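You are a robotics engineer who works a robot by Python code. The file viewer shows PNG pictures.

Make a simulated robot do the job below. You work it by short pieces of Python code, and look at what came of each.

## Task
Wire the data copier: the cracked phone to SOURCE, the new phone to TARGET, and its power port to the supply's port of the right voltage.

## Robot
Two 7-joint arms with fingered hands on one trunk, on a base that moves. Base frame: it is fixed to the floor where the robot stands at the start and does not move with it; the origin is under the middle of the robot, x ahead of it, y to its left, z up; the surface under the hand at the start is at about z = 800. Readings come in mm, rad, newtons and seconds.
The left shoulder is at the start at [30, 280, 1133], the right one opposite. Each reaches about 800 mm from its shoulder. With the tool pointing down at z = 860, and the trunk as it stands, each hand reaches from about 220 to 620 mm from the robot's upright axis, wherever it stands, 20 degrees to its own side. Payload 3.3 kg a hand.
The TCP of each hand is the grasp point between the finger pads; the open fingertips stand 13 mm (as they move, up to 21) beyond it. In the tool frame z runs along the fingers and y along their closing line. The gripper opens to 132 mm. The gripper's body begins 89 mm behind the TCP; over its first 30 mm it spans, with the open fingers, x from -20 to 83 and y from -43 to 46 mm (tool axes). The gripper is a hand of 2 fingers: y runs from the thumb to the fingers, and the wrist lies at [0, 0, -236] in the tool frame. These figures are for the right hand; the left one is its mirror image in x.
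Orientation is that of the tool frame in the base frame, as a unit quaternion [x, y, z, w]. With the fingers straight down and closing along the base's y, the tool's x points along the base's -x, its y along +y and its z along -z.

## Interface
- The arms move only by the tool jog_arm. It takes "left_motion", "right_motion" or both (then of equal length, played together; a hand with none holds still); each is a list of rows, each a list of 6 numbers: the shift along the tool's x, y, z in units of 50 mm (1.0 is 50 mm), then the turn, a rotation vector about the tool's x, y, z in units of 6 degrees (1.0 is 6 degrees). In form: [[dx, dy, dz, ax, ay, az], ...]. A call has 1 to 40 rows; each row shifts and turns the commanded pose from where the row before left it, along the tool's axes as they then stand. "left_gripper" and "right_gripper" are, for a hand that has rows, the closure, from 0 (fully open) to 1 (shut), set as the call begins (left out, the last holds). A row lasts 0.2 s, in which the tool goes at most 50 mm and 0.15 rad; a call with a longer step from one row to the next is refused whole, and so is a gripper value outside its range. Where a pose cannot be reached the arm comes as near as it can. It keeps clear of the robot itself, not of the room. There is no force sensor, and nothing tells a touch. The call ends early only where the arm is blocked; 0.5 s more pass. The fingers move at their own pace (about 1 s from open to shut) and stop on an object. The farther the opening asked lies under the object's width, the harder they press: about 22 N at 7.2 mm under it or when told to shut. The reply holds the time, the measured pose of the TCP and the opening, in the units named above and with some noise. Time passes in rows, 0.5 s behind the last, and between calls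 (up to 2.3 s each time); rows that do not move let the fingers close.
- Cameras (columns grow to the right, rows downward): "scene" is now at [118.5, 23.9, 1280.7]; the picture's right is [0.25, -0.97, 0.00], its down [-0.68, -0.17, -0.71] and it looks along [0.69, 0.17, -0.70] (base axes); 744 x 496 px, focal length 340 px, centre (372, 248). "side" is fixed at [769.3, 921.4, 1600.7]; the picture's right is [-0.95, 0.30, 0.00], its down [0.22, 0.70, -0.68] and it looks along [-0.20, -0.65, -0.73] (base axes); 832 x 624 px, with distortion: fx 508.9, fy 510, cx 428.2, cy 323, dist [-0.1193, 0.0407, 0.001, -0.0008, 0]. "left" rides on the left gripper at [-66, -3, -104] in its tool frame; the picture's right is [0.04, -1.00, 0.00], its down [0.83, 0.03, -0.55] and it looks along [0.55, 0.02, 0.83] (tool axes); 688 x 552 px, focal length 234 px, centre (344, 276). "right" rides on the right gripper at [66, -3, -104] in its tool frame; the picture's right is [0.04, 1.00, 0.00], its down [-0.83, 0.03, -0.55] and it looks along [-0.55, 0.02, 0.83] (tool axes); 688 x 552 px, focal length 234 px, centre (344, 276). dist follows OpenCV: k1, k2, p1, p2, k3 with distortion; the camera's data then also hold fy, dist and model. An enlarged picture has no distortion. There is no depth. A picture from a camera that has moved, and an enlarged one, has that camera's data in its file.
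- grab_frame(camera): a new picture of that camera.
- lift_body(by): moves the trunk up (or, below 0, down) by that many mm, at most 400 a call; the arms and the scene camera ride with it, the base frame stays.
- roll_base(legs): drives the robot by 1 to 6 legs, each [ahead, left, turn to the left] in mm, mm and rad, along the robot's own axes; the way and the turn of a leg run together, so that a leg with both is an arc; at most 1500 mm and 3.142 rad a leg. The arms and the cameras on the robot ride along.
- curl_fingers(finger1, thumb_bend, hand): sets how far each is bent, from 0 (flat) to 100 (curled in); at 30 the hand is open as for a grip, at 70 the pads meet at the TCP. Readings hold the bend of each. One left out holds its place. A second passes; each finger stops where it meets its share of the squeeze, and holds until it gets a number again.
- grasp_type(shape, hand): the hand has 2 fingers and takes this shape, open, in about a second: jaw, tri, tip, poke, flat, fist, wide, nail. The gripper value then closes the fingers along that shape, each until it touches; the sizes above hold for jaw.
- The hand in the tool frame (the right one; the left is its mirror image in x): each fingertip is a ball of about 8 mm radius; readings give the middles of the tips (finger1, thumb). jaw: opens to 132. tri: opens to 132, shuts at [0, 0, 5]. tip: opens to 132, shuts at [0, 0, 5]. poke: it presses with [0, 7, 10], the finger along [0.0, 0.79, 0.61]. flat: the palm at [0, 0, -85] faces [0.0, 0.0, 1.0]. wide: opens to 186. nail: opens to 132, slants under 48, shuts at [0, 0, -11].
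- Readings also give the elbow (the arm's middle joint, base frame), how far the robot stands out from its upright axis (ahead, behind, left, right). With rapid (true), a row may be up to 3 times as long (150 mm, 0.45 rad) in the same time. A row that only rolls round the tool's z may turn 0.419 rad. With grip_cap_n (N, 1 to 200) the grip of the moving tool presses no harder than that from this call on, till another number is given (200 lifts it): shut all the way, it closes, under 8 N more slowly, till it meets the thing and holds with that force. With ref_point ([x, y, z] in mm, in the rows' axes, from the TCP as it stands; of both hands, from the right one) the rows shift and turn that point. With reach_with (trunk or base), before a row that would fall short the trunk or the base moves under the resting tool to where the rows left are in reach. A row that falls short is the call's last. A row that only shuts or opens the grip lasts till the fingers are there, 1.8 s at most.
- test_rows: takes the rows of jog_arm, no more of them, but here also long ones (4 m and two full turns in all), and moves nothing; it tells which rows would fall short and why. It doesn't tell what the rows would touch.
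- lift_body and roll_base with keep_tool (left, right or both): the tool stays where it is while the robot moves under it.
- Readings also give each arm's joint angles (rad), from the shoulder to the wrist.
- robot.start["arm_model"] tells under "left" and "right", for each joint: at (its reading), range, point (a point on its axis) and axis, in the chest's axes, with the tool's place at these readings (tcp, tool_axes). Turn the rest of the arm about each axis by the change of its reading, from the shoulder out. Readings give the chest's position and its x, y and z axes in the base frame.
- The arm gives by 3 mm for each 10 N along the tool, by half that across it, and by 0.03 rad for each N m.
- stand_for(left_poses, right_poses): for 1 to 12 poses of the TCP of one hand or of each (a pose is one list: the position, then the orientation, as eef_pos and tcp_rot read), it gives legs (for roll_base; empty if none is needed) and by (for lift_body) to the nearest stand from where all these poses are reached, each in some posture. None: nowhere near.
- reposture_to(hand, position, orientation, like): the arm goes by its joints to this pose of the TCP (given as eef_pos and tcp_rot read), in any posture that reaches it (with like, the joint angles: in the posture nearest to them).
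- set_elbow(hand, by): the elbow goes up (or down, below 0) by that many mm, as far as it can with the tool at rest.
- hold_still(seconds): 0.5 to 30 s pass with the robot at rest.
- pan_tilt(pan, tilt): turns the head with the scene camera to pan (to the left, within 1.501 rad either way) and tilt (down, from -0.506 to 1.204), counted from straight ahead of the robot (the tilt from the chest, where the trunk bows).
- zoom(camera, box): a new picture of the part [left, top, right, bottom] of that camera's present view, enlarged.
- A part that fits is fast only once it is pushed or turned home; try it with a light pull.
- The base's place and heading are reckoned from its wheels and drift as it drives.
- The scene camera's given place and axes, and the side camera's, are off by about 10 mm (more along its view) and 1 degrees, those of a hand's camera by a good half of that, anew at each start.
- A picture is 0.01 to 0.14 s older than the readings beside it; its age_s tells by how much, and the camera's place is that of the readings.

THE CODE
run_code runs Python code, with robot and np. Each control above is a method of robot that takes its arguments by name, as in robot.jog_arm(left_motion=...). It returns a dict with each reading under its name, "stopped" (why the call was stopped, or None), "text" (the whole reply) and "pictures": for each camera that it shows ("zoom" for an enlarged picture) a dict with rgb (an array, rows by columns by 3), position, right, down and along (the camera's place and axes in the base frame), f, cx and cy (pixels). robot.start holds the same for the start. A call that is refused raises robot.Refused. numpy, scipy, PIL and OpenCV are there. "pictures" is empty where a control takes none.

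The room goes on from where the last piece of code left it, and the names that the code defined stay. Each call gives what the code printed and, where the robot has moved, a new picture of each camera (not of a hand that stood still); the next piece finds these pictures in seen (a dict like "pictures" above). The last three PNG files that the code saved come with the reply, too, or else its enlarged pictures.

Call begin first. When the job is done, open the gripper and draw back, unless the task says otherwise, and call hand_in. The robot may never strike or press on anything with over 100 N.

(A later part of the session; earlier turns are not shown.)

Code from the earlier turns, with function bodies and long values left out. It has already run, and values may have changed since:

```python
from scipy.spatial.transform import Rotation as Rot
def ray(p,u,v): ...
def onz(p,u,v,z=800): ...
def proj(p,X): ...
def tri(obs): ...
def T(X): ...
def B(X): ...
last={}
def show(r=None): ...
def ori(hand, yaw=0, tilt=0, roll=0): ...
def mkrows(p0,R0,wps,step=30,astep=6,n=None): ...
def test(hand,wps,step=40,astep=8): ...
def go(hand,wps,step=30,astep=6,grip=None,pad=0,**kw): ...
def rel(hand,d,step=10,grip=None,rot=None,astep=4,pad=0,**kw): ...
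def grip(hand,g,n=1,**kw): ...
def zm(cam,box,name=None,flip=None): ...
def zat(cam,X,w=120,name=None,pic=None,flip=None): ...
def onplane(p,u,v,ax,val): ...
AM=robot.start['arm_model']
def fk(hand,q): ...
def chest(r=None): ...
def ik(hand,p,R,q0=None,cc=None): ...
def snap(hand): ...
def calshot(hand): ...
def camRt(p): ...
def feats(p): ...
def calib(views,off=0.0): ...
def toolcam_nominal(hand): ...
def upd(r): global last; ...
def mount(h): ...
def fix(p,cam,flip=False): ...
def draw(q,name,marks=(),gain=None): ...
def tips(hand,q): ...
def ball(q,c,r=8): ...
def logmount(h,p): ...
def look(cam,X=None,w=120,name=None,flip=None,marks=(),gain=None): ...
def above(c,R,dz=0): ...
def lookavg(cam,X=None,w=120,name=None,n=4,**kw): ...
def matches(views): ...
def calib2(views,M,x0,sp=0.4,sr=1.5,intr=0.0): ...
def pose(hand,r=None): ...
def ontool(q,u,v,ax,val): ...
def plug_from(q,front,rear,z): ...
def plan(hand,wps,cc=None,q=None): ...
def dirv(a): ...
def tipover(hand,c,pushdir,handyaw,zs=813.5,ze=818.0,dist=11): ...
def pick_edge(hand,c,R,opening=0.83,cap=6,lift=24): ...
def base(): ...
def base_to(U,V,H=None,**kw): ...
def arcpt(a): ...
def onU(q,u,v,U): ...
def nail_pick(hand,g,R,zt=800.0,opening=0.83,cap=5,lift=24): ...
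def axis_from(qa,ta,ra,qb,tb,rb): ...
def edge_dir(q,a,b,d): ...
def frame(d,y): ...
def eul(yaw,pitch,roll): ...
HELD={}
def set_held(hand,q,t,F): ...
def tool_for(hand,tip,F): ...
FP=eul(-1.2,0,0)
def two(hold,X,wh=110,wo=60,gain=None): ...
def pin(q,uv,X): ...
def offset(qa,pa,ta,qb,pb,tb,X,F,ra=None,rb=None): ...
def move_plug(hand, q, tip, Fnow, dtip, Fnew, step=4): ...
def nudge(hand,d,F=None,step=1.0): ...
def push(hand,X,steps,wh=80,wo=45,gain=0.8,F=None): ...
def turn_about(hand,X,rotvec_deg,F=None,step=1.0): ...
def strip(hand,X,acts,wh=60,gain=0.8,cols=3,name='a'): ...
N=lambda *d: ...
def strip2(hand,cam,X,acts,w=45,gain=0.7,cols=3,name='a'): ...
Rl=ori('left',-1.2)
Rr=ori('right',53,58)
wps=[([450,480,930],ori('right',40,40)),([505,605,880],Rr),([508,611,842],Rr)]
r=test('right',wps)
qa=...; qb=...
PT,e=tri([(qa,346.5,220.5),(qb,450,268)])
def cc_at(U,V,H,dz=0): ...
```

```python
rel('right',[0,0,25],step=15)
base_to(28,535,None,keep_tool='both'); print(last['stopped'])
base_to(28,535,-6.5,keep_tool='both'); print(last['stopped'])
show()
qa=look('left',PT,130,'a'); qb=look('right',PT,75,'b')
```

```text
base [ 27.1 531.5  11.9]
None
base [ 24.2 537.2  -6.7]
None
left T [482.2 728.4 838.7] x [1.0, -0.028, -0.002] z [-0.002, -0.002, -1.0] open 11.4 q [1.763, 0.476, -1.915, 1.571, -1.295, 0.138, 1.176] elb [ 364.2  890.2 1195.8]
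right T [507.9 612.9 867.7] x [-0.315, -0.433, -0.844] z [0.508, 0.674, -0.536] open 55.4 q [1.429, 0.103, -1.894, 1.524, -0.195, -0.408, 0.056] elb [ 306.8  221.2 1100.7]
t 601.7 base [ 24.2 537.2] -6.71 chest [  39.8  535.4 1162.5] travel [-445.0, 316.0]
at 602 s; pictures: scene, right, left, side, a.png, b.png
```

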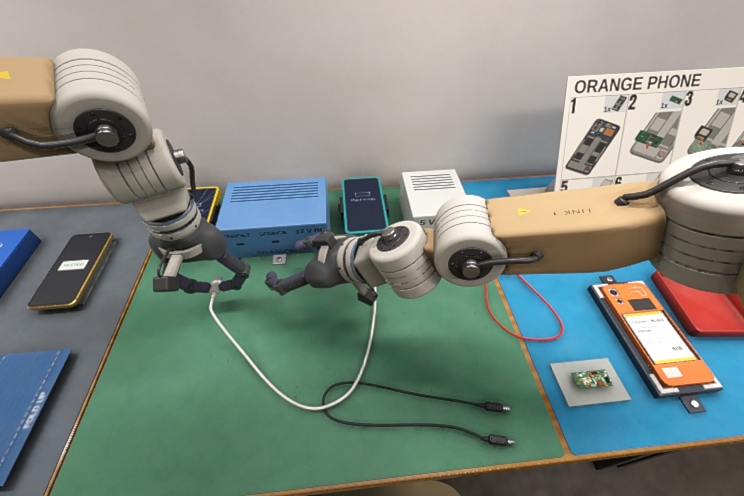

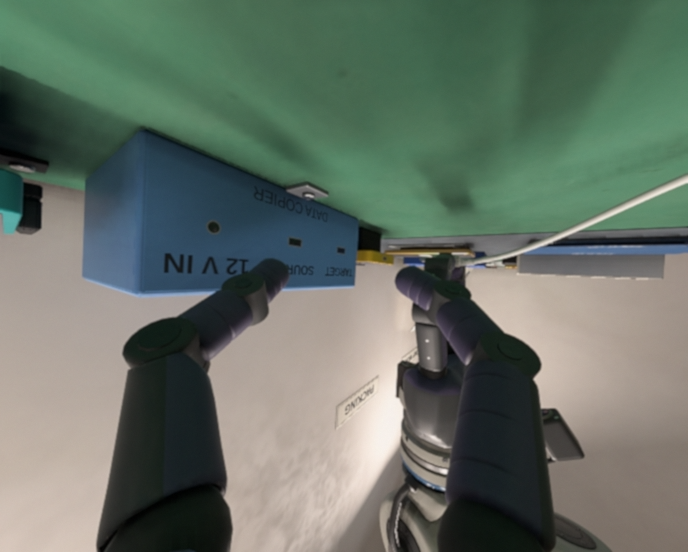

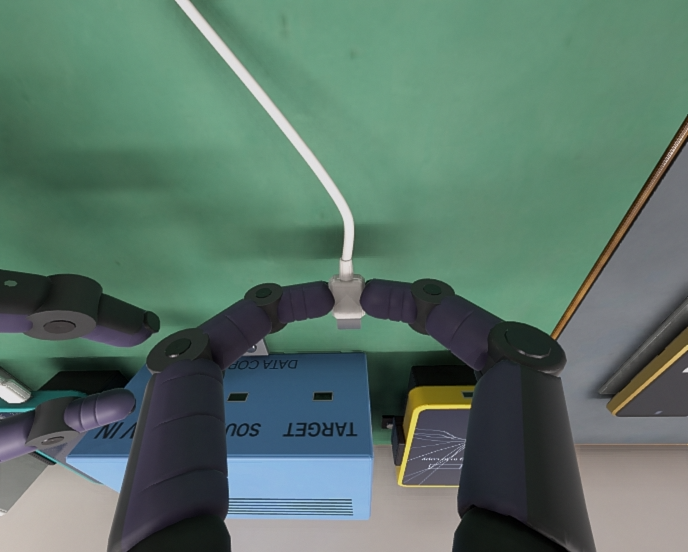

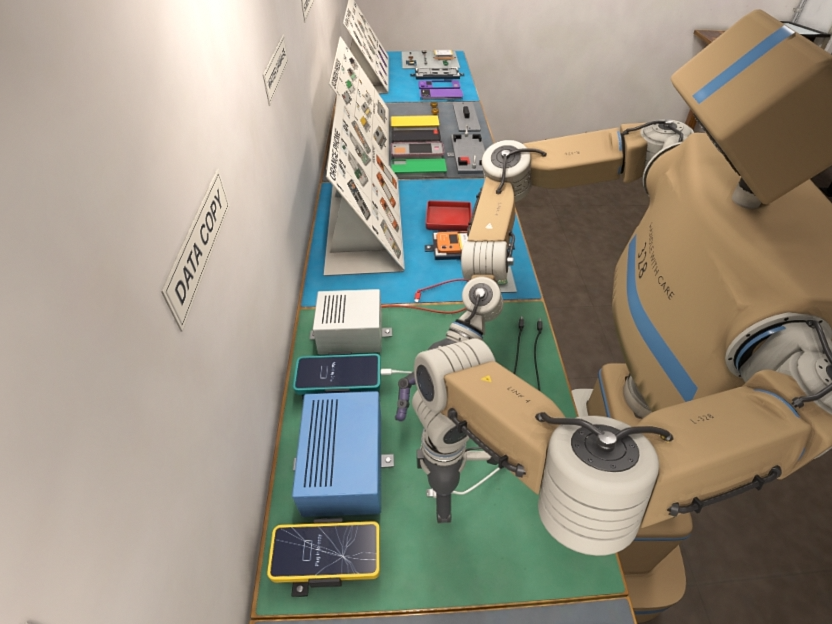

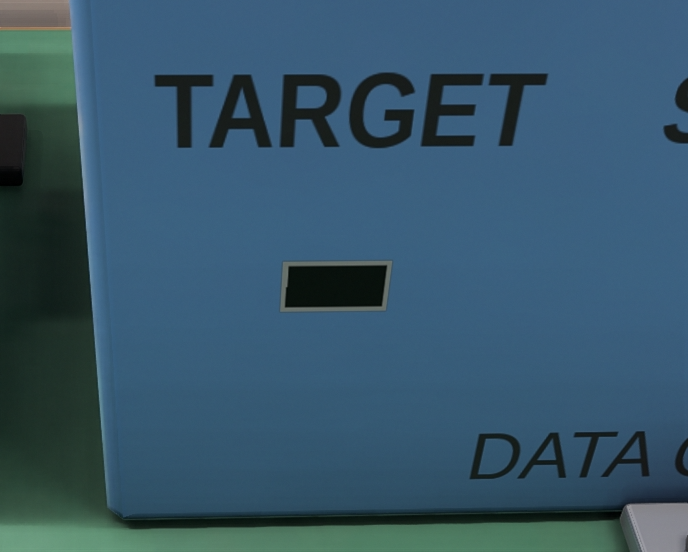

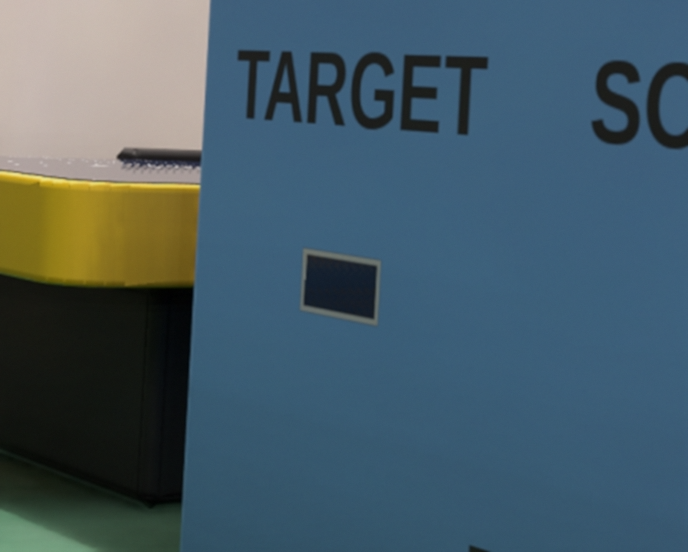

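```python
PT,e=tri([(qa,336,286),(qb,341,286.5)]); print(PT,e)
go('right',[([506,612,840],Rr)],step=12)
go('left',[(PT-FP@[24+40,0,8],Rl),(PT-FP@[24+8,0,8],Rl)],step=12)
qa,qb=two('left',PT+[-12,0,0],130,65)
show()
```

```text
[578.9 705.6 840.2] [0.1 0.1]
tip by readings [572.8, 702.64, 841.0]
left T [546.7 703.4 833.9] x [1.0, -0.018, 0.003] z [0.004, 0.004, -1.0] open 11.4 q [1.754, 0.22, -2.063, 1.068, -1.229, 0.335, 0.967] elb [ 377.   815.6 1192.8]
right T [504.8 610.2 839.9] x [-0.315, -0.428, -0.847] z [0.505, 0.68, -0.532] open 55.4 q [1.367, 0.106, -1.93, 1.485, -0.115, -0.394, -0.007] elb [ 301.6  217.2 1086.7]
t 605.9 base [ 24.2 537.2] -6.71 chest [  40.   534.9 1162.4] travel [-445.0, 316.0]
at 606 s; pictures: scene, right, left, side, a.png, b.png
```

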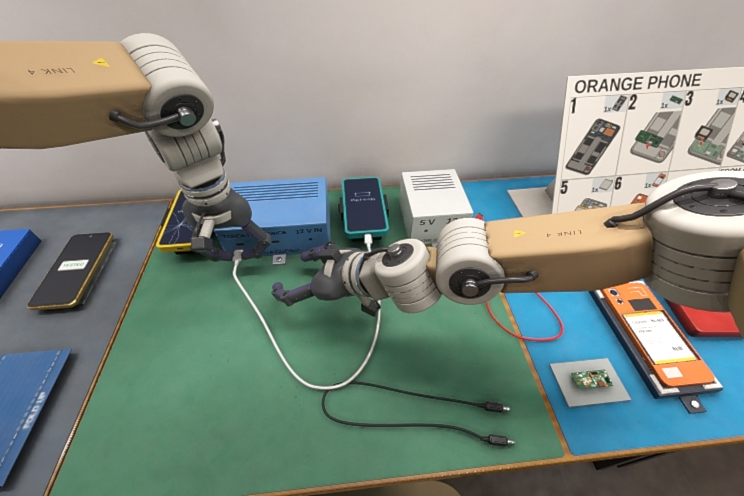

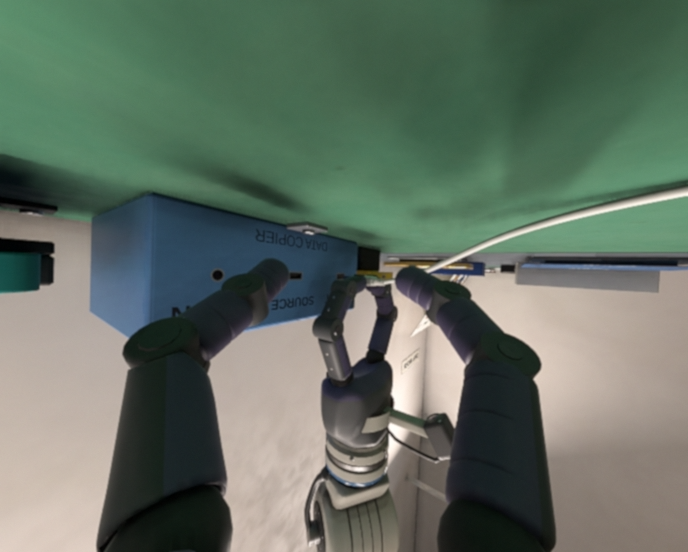

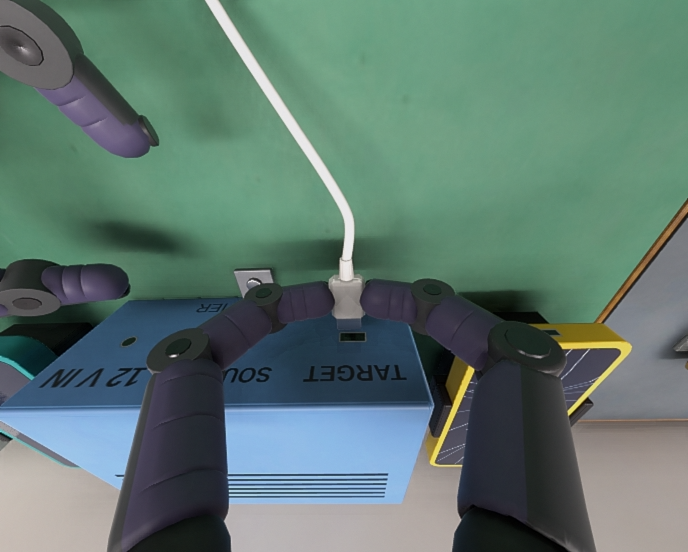

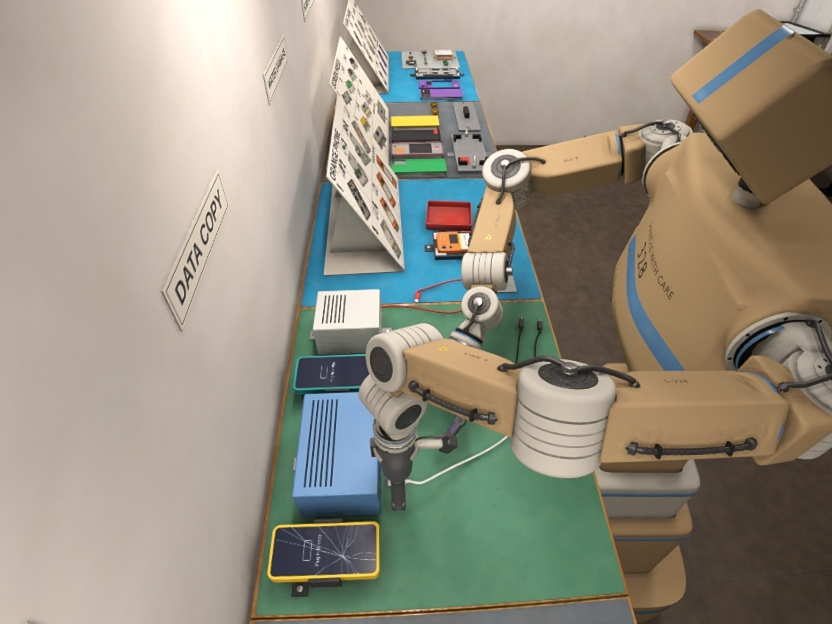

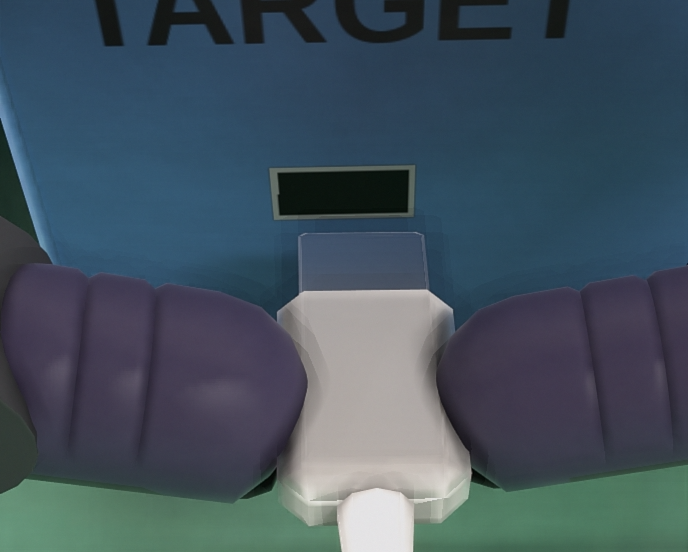

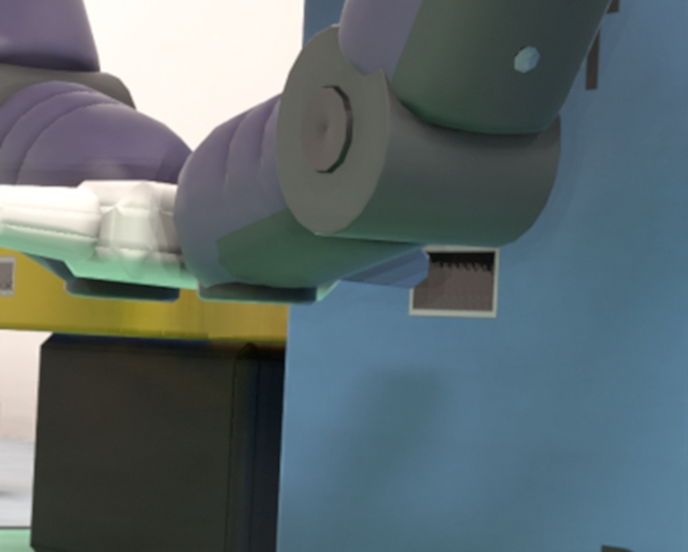

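```python
o=offset(qa,(343,192.5),(425,236),qb,(454,281),(428,264),PT,FP)
qb2=look('right',PT+[-28,0,0],80,'b',gain=1.3)
qa2=look('left',PT+[-28,0,0],150,'a',gain=1.2)
```

```text
tip in port frame (fwd,left,up) [-8.3, -7.76, 1.35] res [0.27, 0.27]
at 606 s; pictures: b.png, a.png
```

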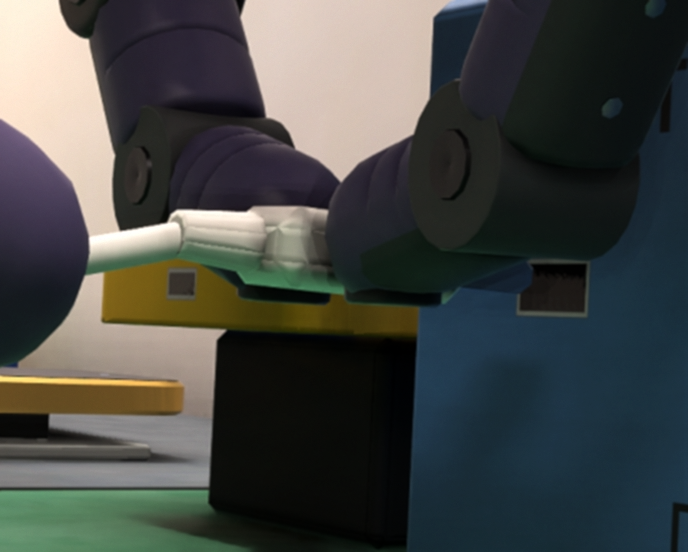

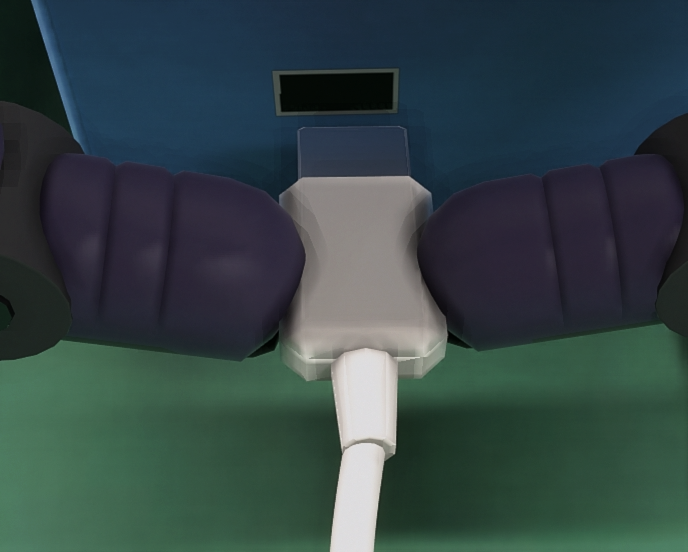

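```python
a=pin(qa2,(336,92),PT); b=pin(qb2,(553,289),PT)
tc,e=tri([(a,405,129),(b,531,274)]); print(tc,e)
re,e=tri([(a,369,455),(b,177,235)]); print(re,e)
tl=onz(a,299,130,z=tc[2]); print(tl)
tip=(tc+tl)/2; d=tip-re; print(FP.T@(tip-PT), np.linalg.norm(d), np.degrees(np.arctan2(d[1],d[0])), np.degrees(np.arcsin(d[2]/np.linalg.norm(d))))
dd=d/np.linalg.norm(d)
y=edge_dir(a,(301,177),(409,176),dd); print('y',y,np.degrees(np.arcsin(y[2])))
y=edge_dir(a,(275,71),(398,68),FP[:,0]); print('port y',y,np.degrees(np.arcsin(y[2])))
```

```text
[570.4 698.2 841.6] [0.2 0.2]
[528.6 704.6 843. ] [0.4 0.4]
[571.2 710.  841.6]
[-8.  -1.6  1.5] 42.25052916766815 -0.5698992481459996 -1.851112989178008
y [0. 1. 0.] 1.8694385433963507
port y [ 0.  1. -0.] -0.1814653870981769
at 606 s; pictures: none, as the robot has not moved
```

```python
turn_about('left',tip,[-1.0,-3.0,-0.5])
grip('left',1.0,n=3,grip_cap_n=19)
nudge('left',[5.5,1.6,-1.5])
qa,qb=two('left',PT+[-4,0,0],90,45,gain=0.8); print(last['left_opening'])
```

```text
tip by readings [577.78, 704.07, 840.21]
10.4
at 610 s; pictures: scene, left, side, a.png, b.png
```

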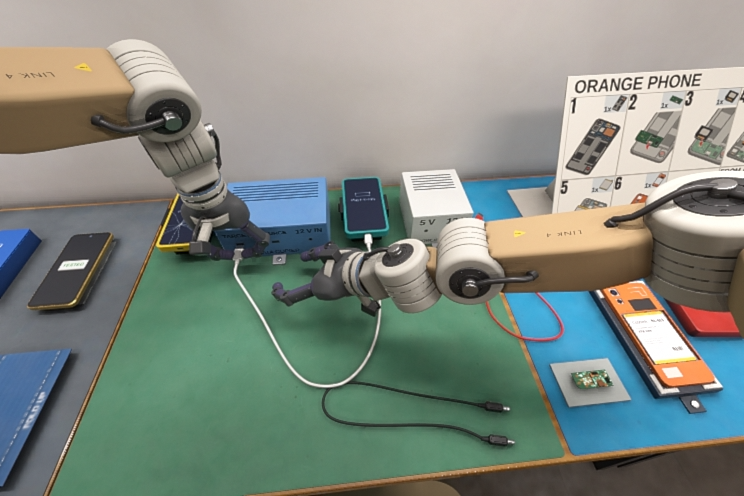

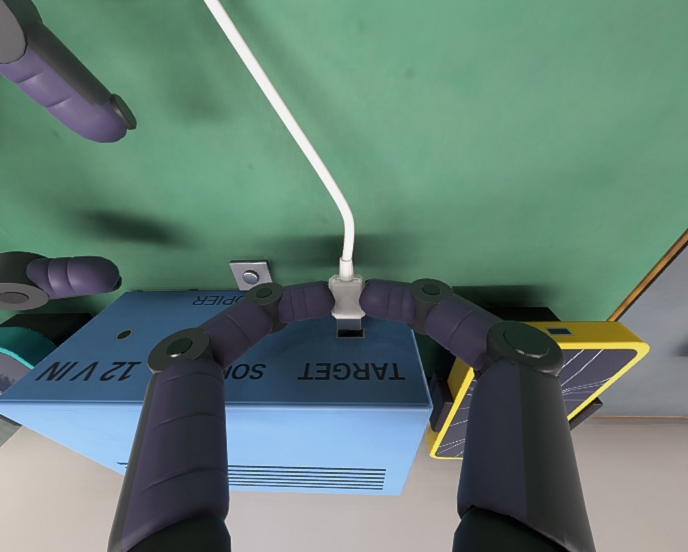

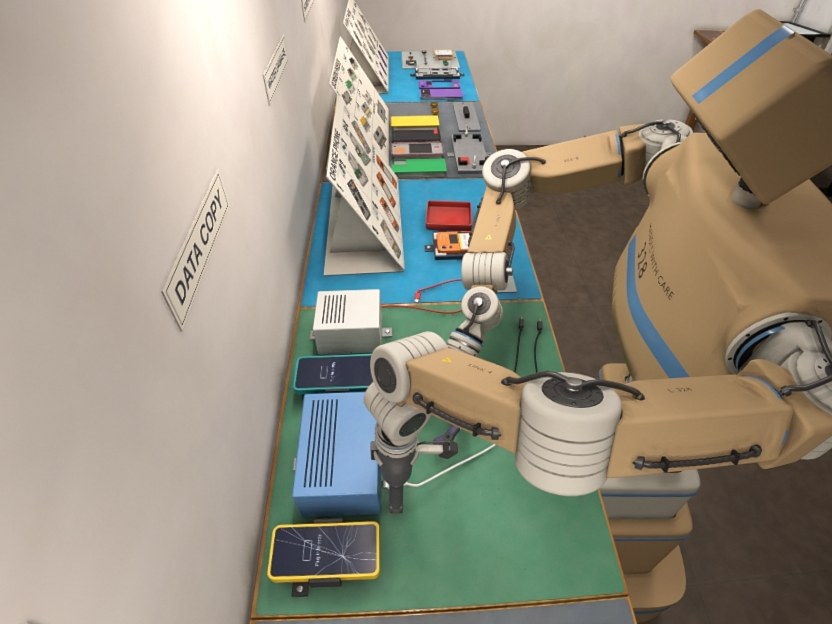

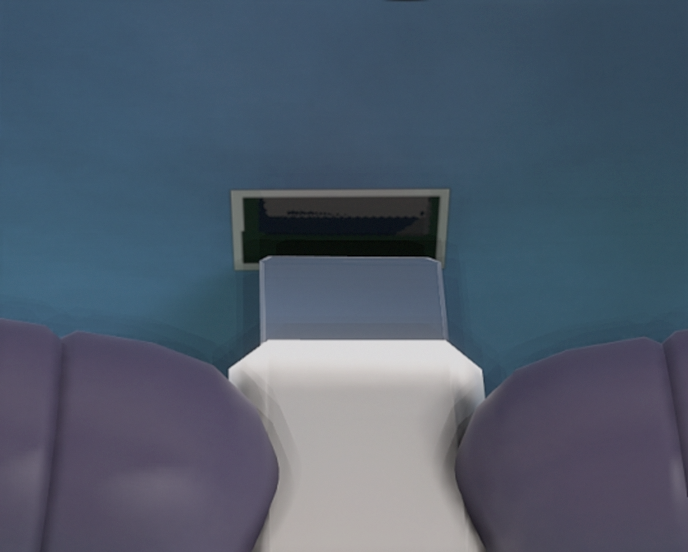

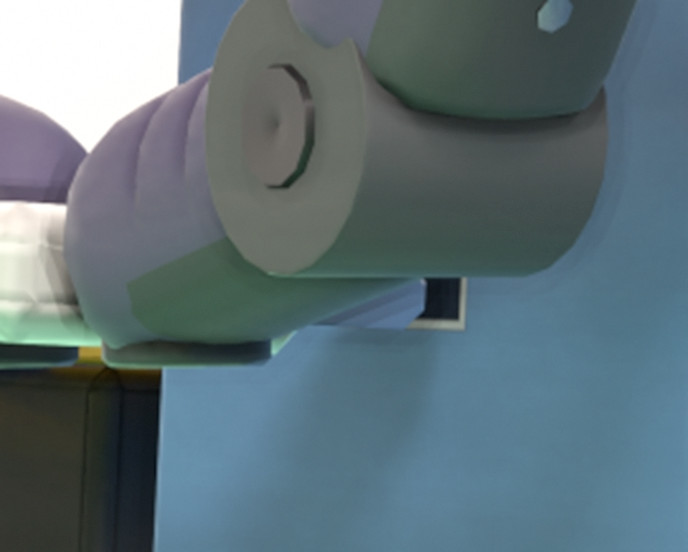

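```python
o=offset(qa,(340,230),(437,262),qb,(404,277),(425,297),PT,FP)
o2=offset(qa,(340,230),(350,260),qb,(404,277),(372,295),PT,FP)
nudge('left',[1.0,0.6,1.2])
qa,qb=two('left',PT+[-4,0,0],90,45,gain=0.8)
```

```text
tip in port frame (fwd,left,up) [-2.52, -6.45, -1.17] res [0.35, 0.35]
tip in port frame (fwd,left,up) [-2.48, -0.43, -1.05] res [0.43, 0.43]
tip by readings [578.75, 704.04, 841.51]
at 610 s; pictures: scene, side, a.png, b.png
```

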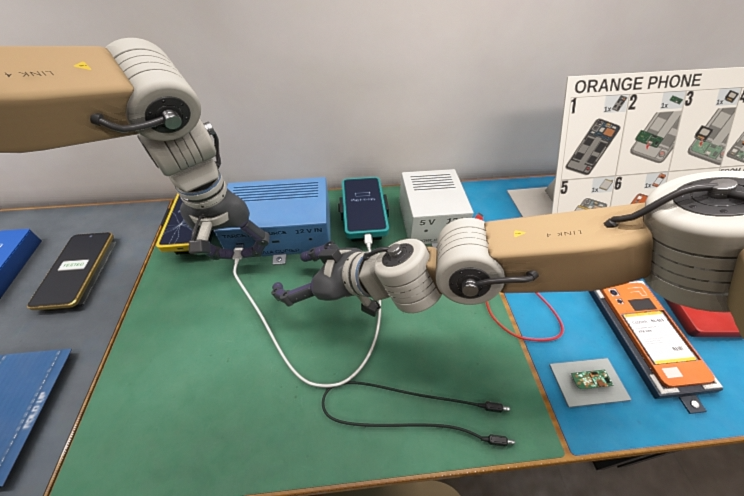

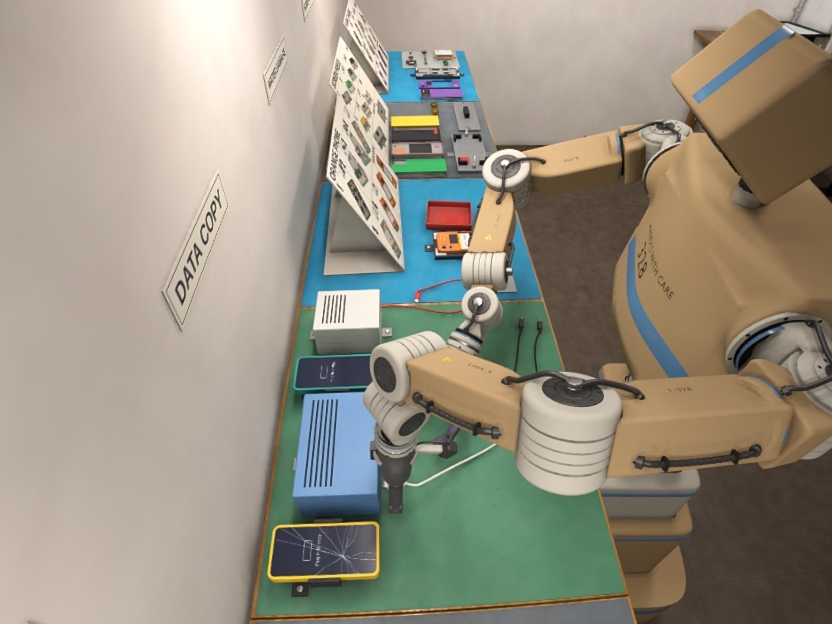

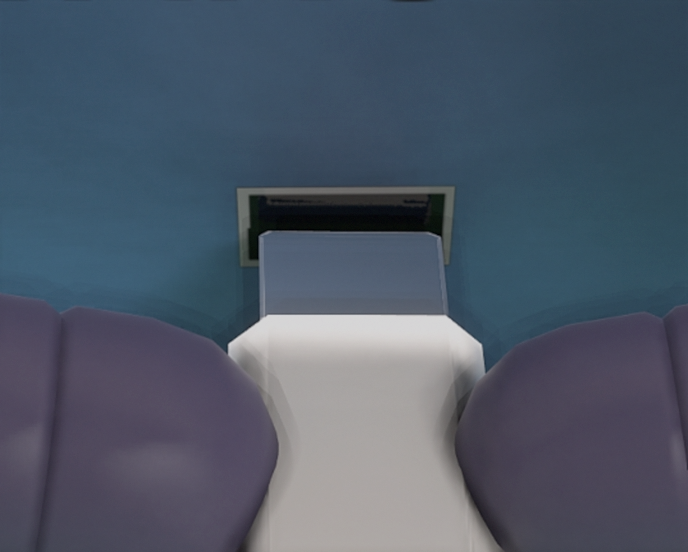

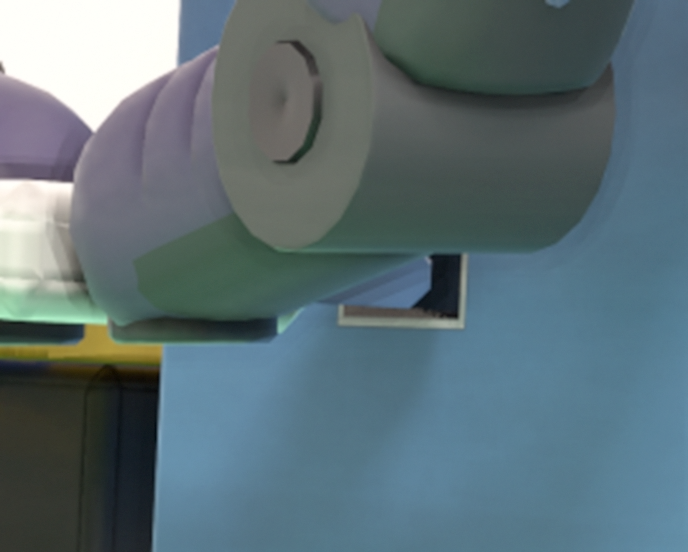

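```python
a,b=push('left',PT,[[2.5,0.2,0],[2.5,0,0],[2.5,0,0]],wh=100,wo=60)
```

```text
[2.5, 0.2, 0] [557.3 706.4 830. ] 10.3
[2.5, 0, 0] [557.7 705.6 832.2] 10.3
[2.5, 0, 0] [560.  706.3 832.2] 10.3
at 613 s; pictures: scene, left, side, a.png
```

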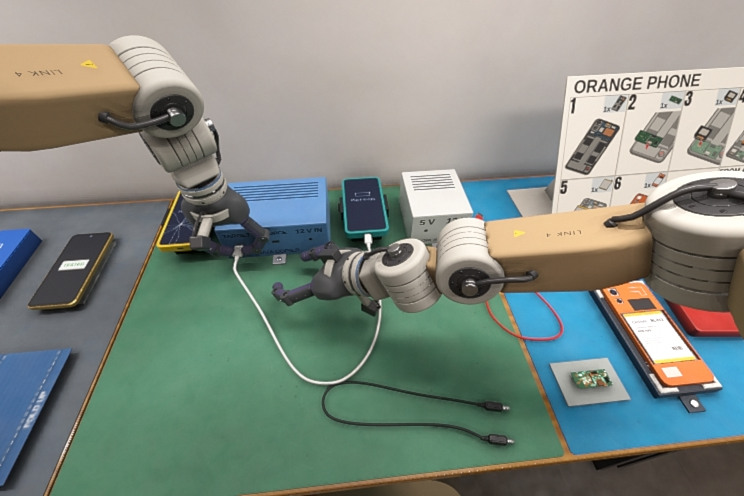

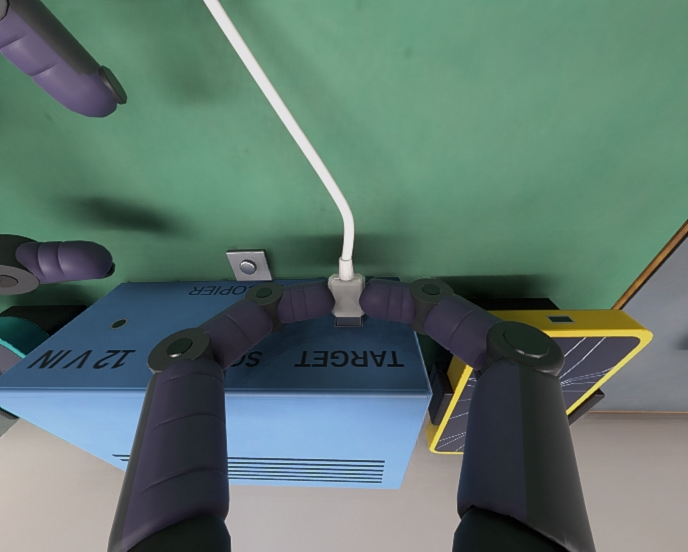

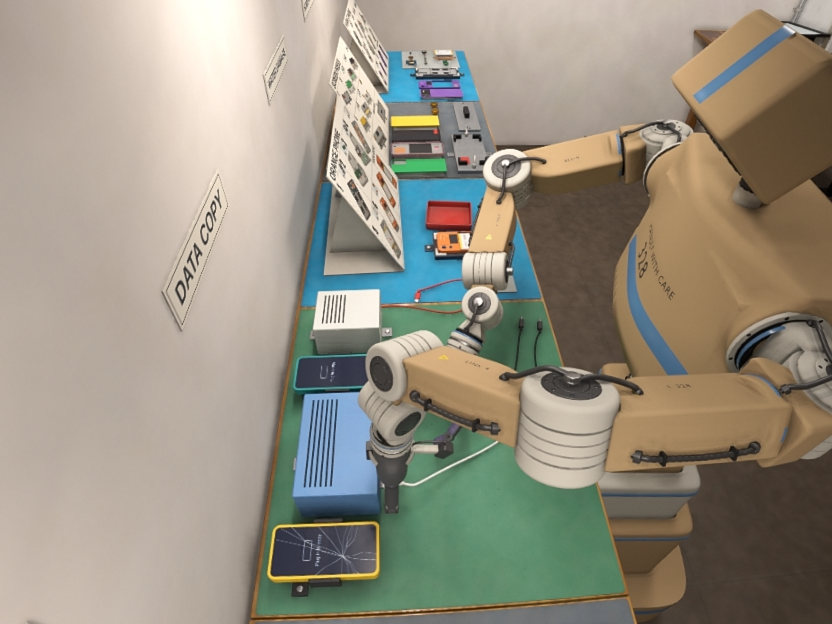

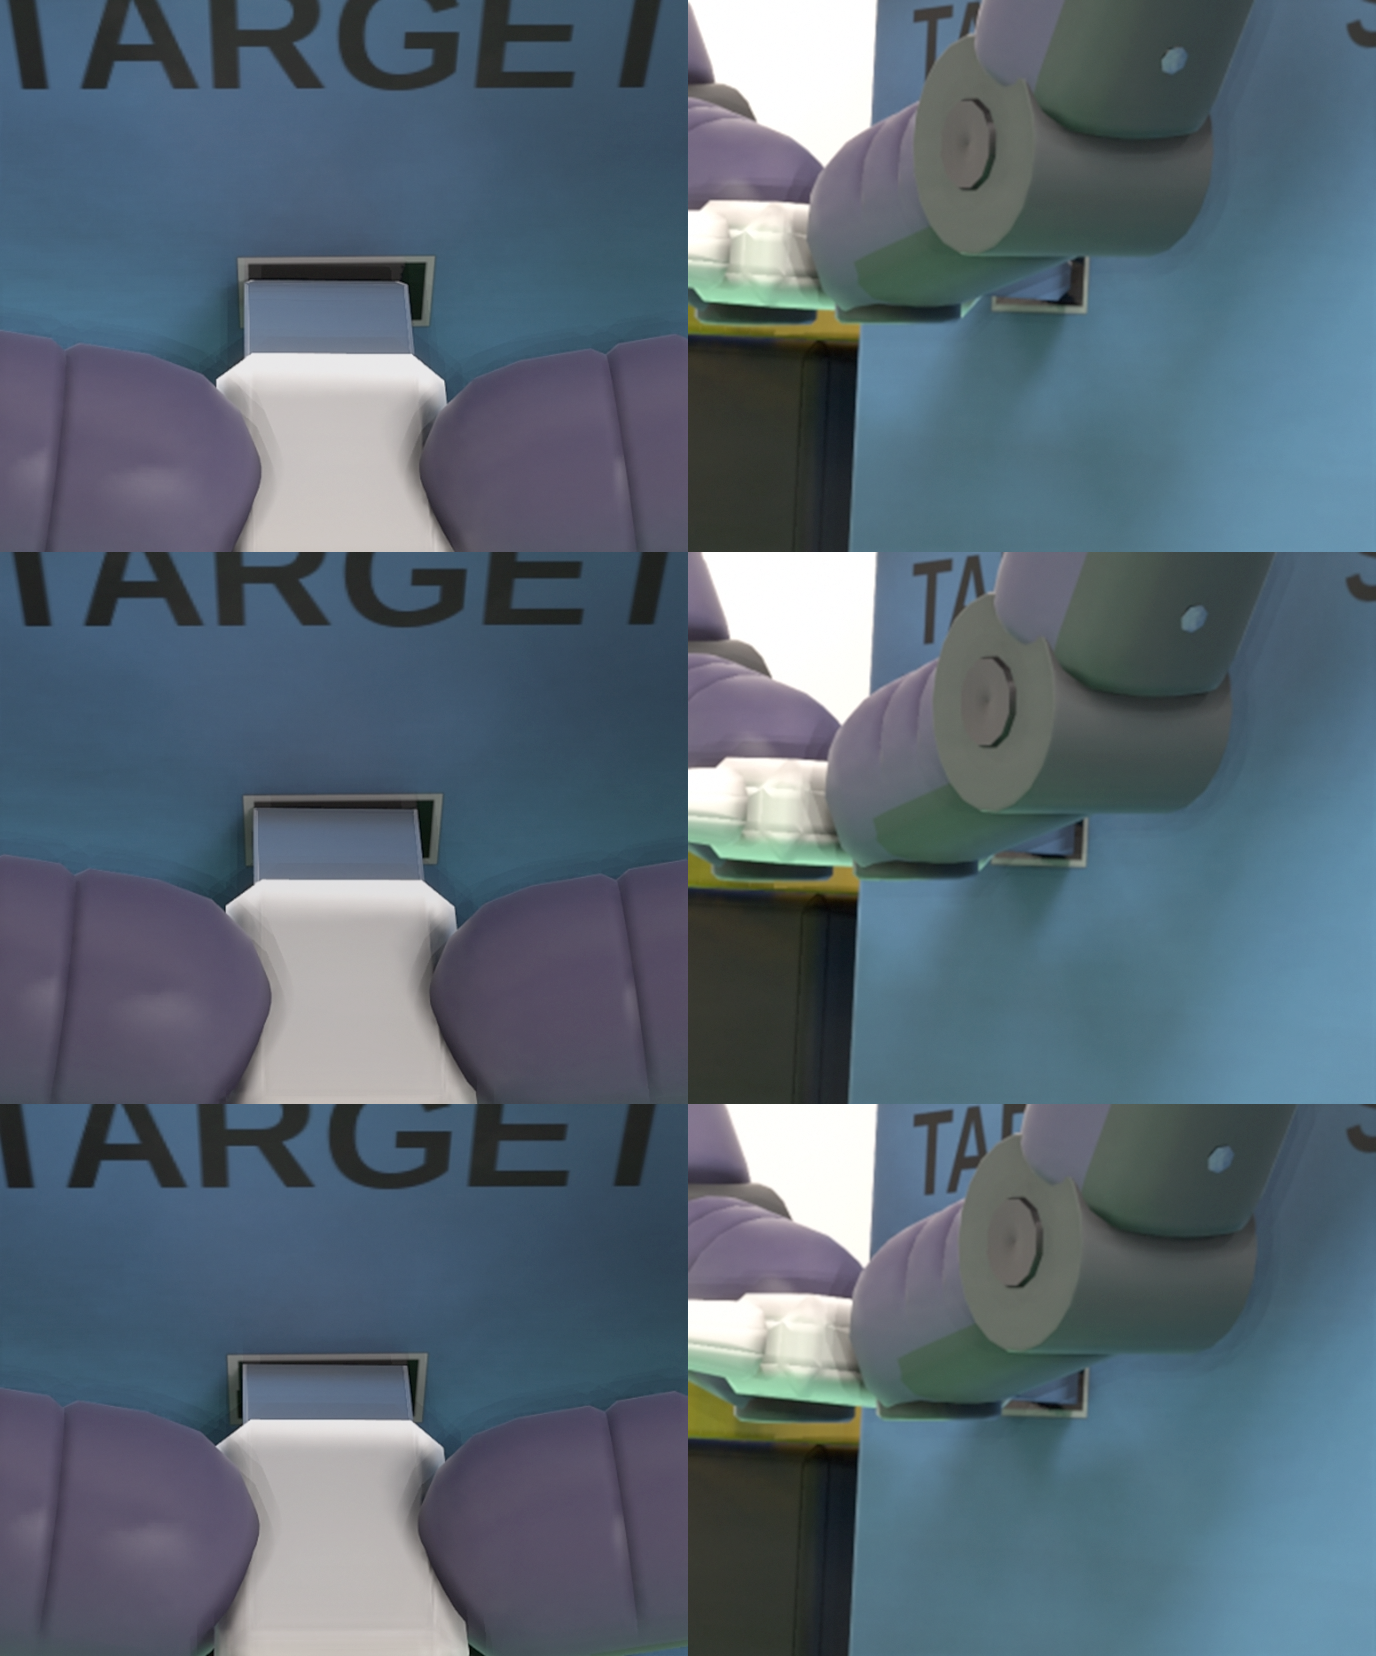

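```python
a,b=push('left',PT,[[2.5,0,0],[2.5,0,0],[2.0,0,0]],wh=100,wo=60)
```

```text
[2.5, 0, 0] [560.8 704.5 832. ] 10.3
[2.5, 0, 0] [563.4 706.1 833. ] 10.3
[2.0, 0, 0] [566.1 705.4 832.6] 10.2
at 616 s; pictures: scene, left, side, a.png
```

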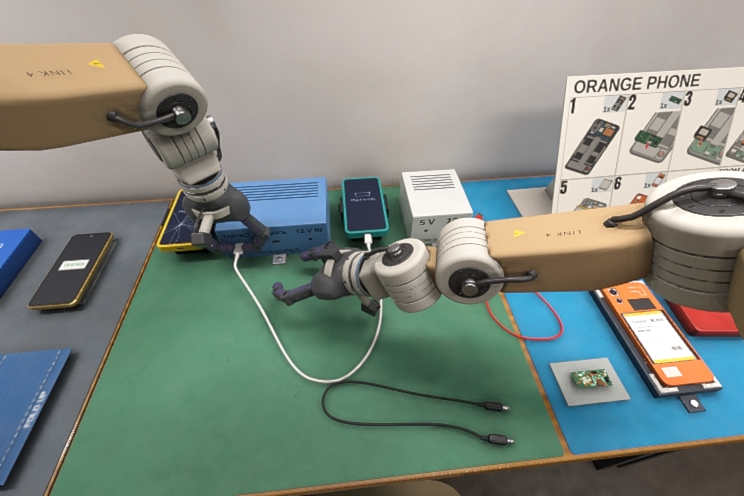

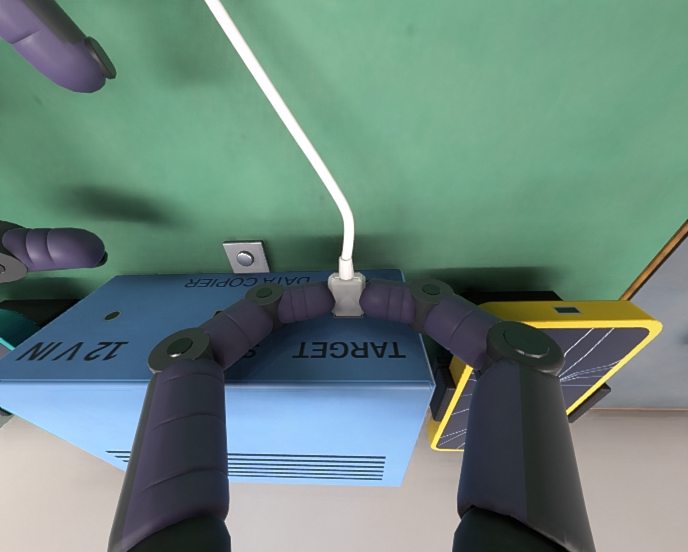

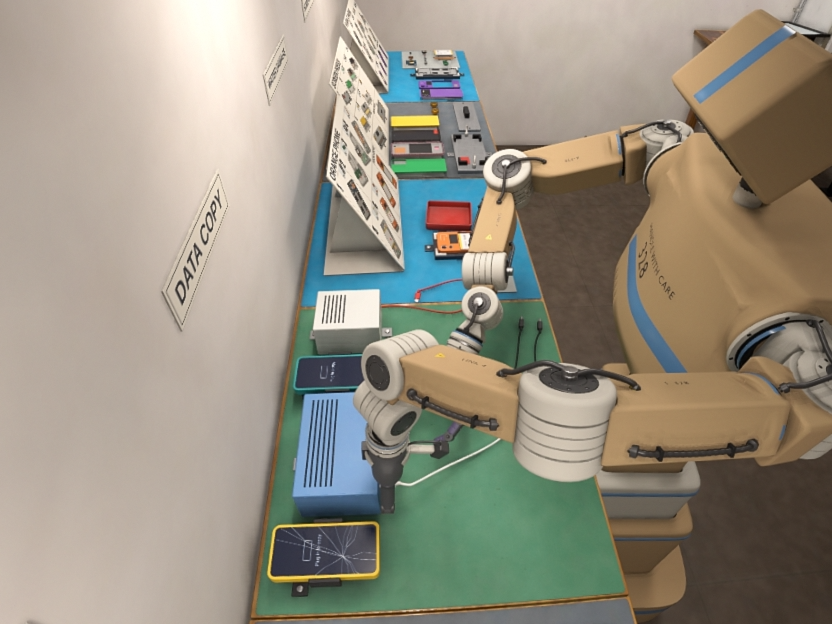

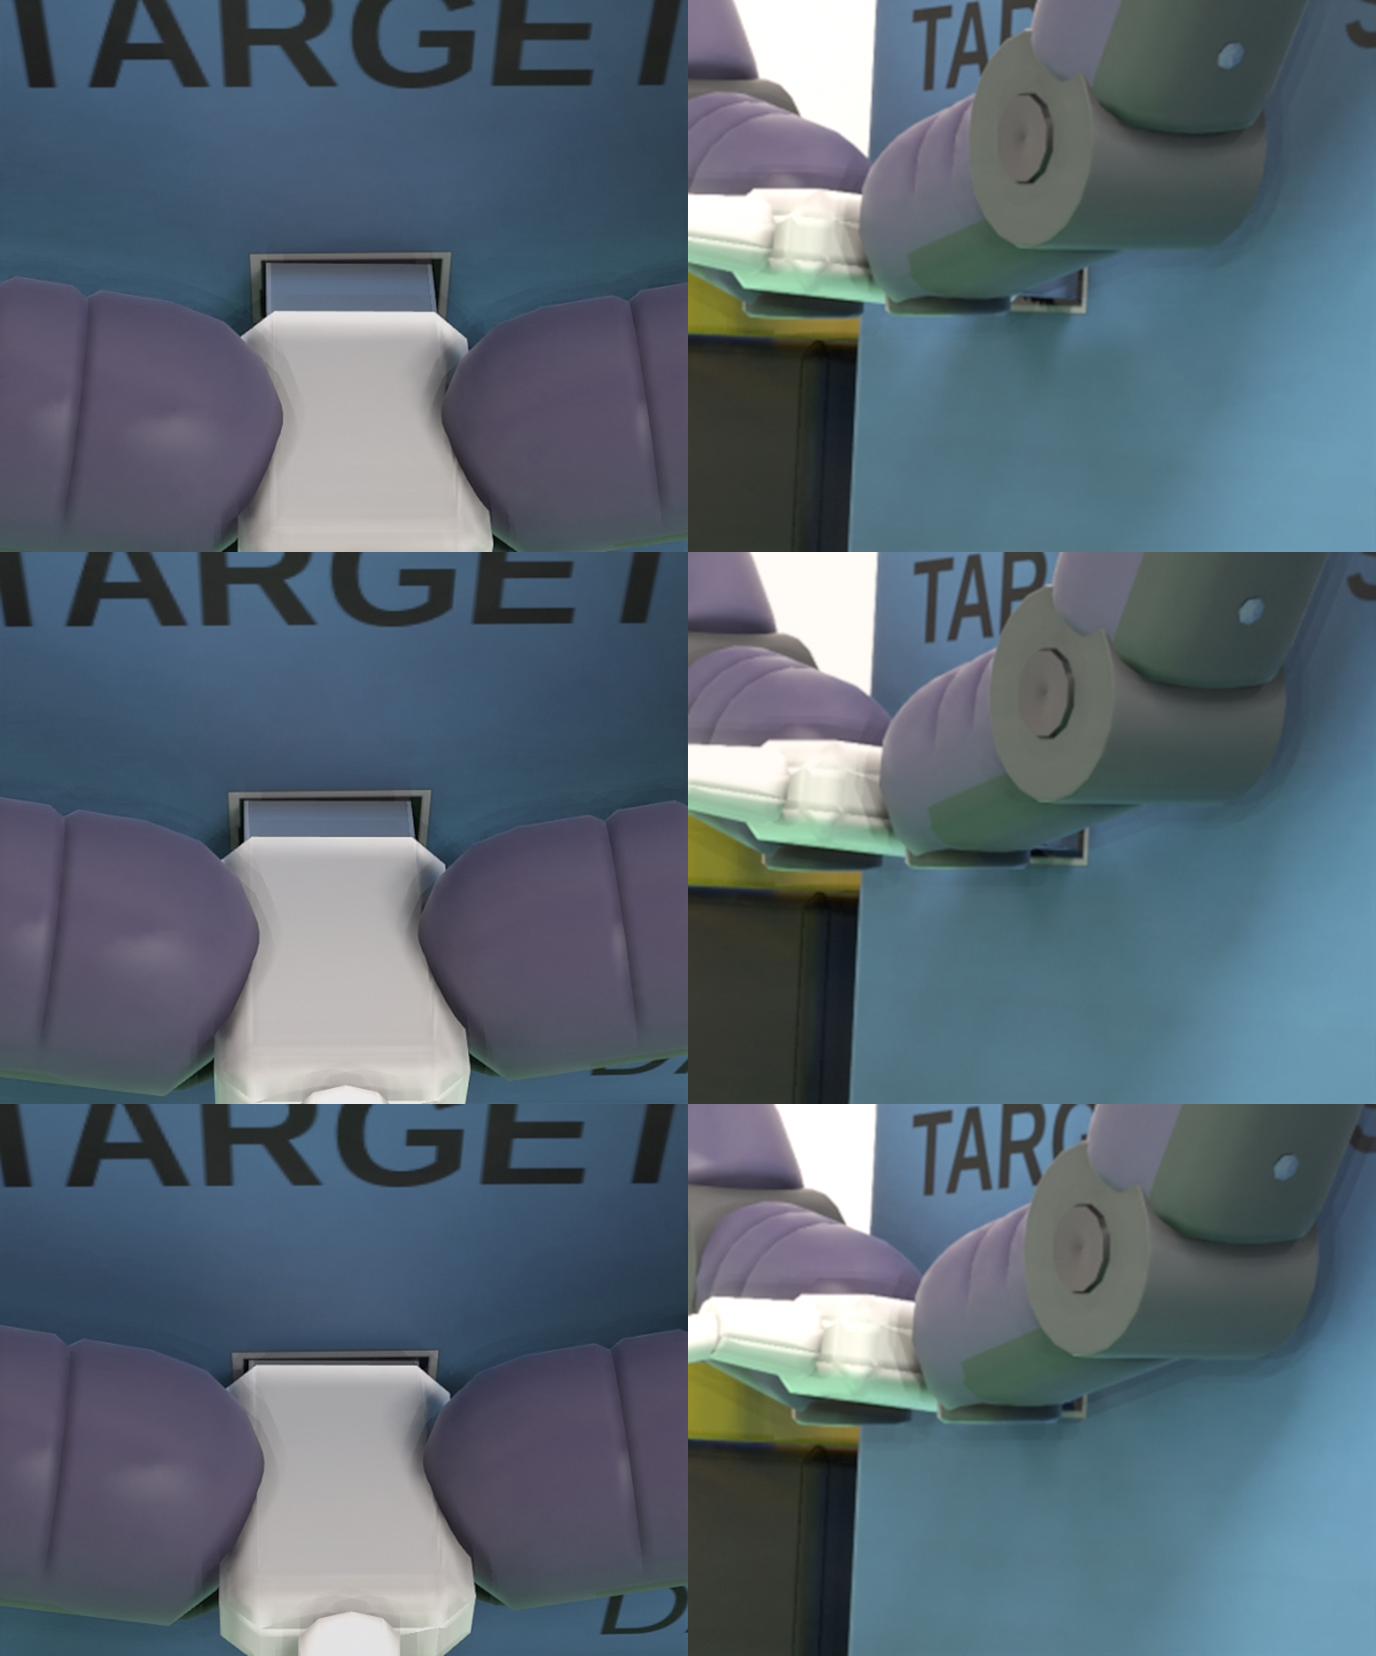

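```python
a,b=push('left',PT,[[1.5,0,-0.3],[1.2,0,0],[1.0,0,0]],wh=100,wo=60)
```

```text
[1.5, 0, -0.3] [568.1 705.8 832.5] 10.2
[1.2, 0, 0] [568.3 705.8 832.2] 10.3
[1.0, 0, 0] [568.5 705.9 832.2] 10.3
at 618 s; pictures: scene, side, a.png
```

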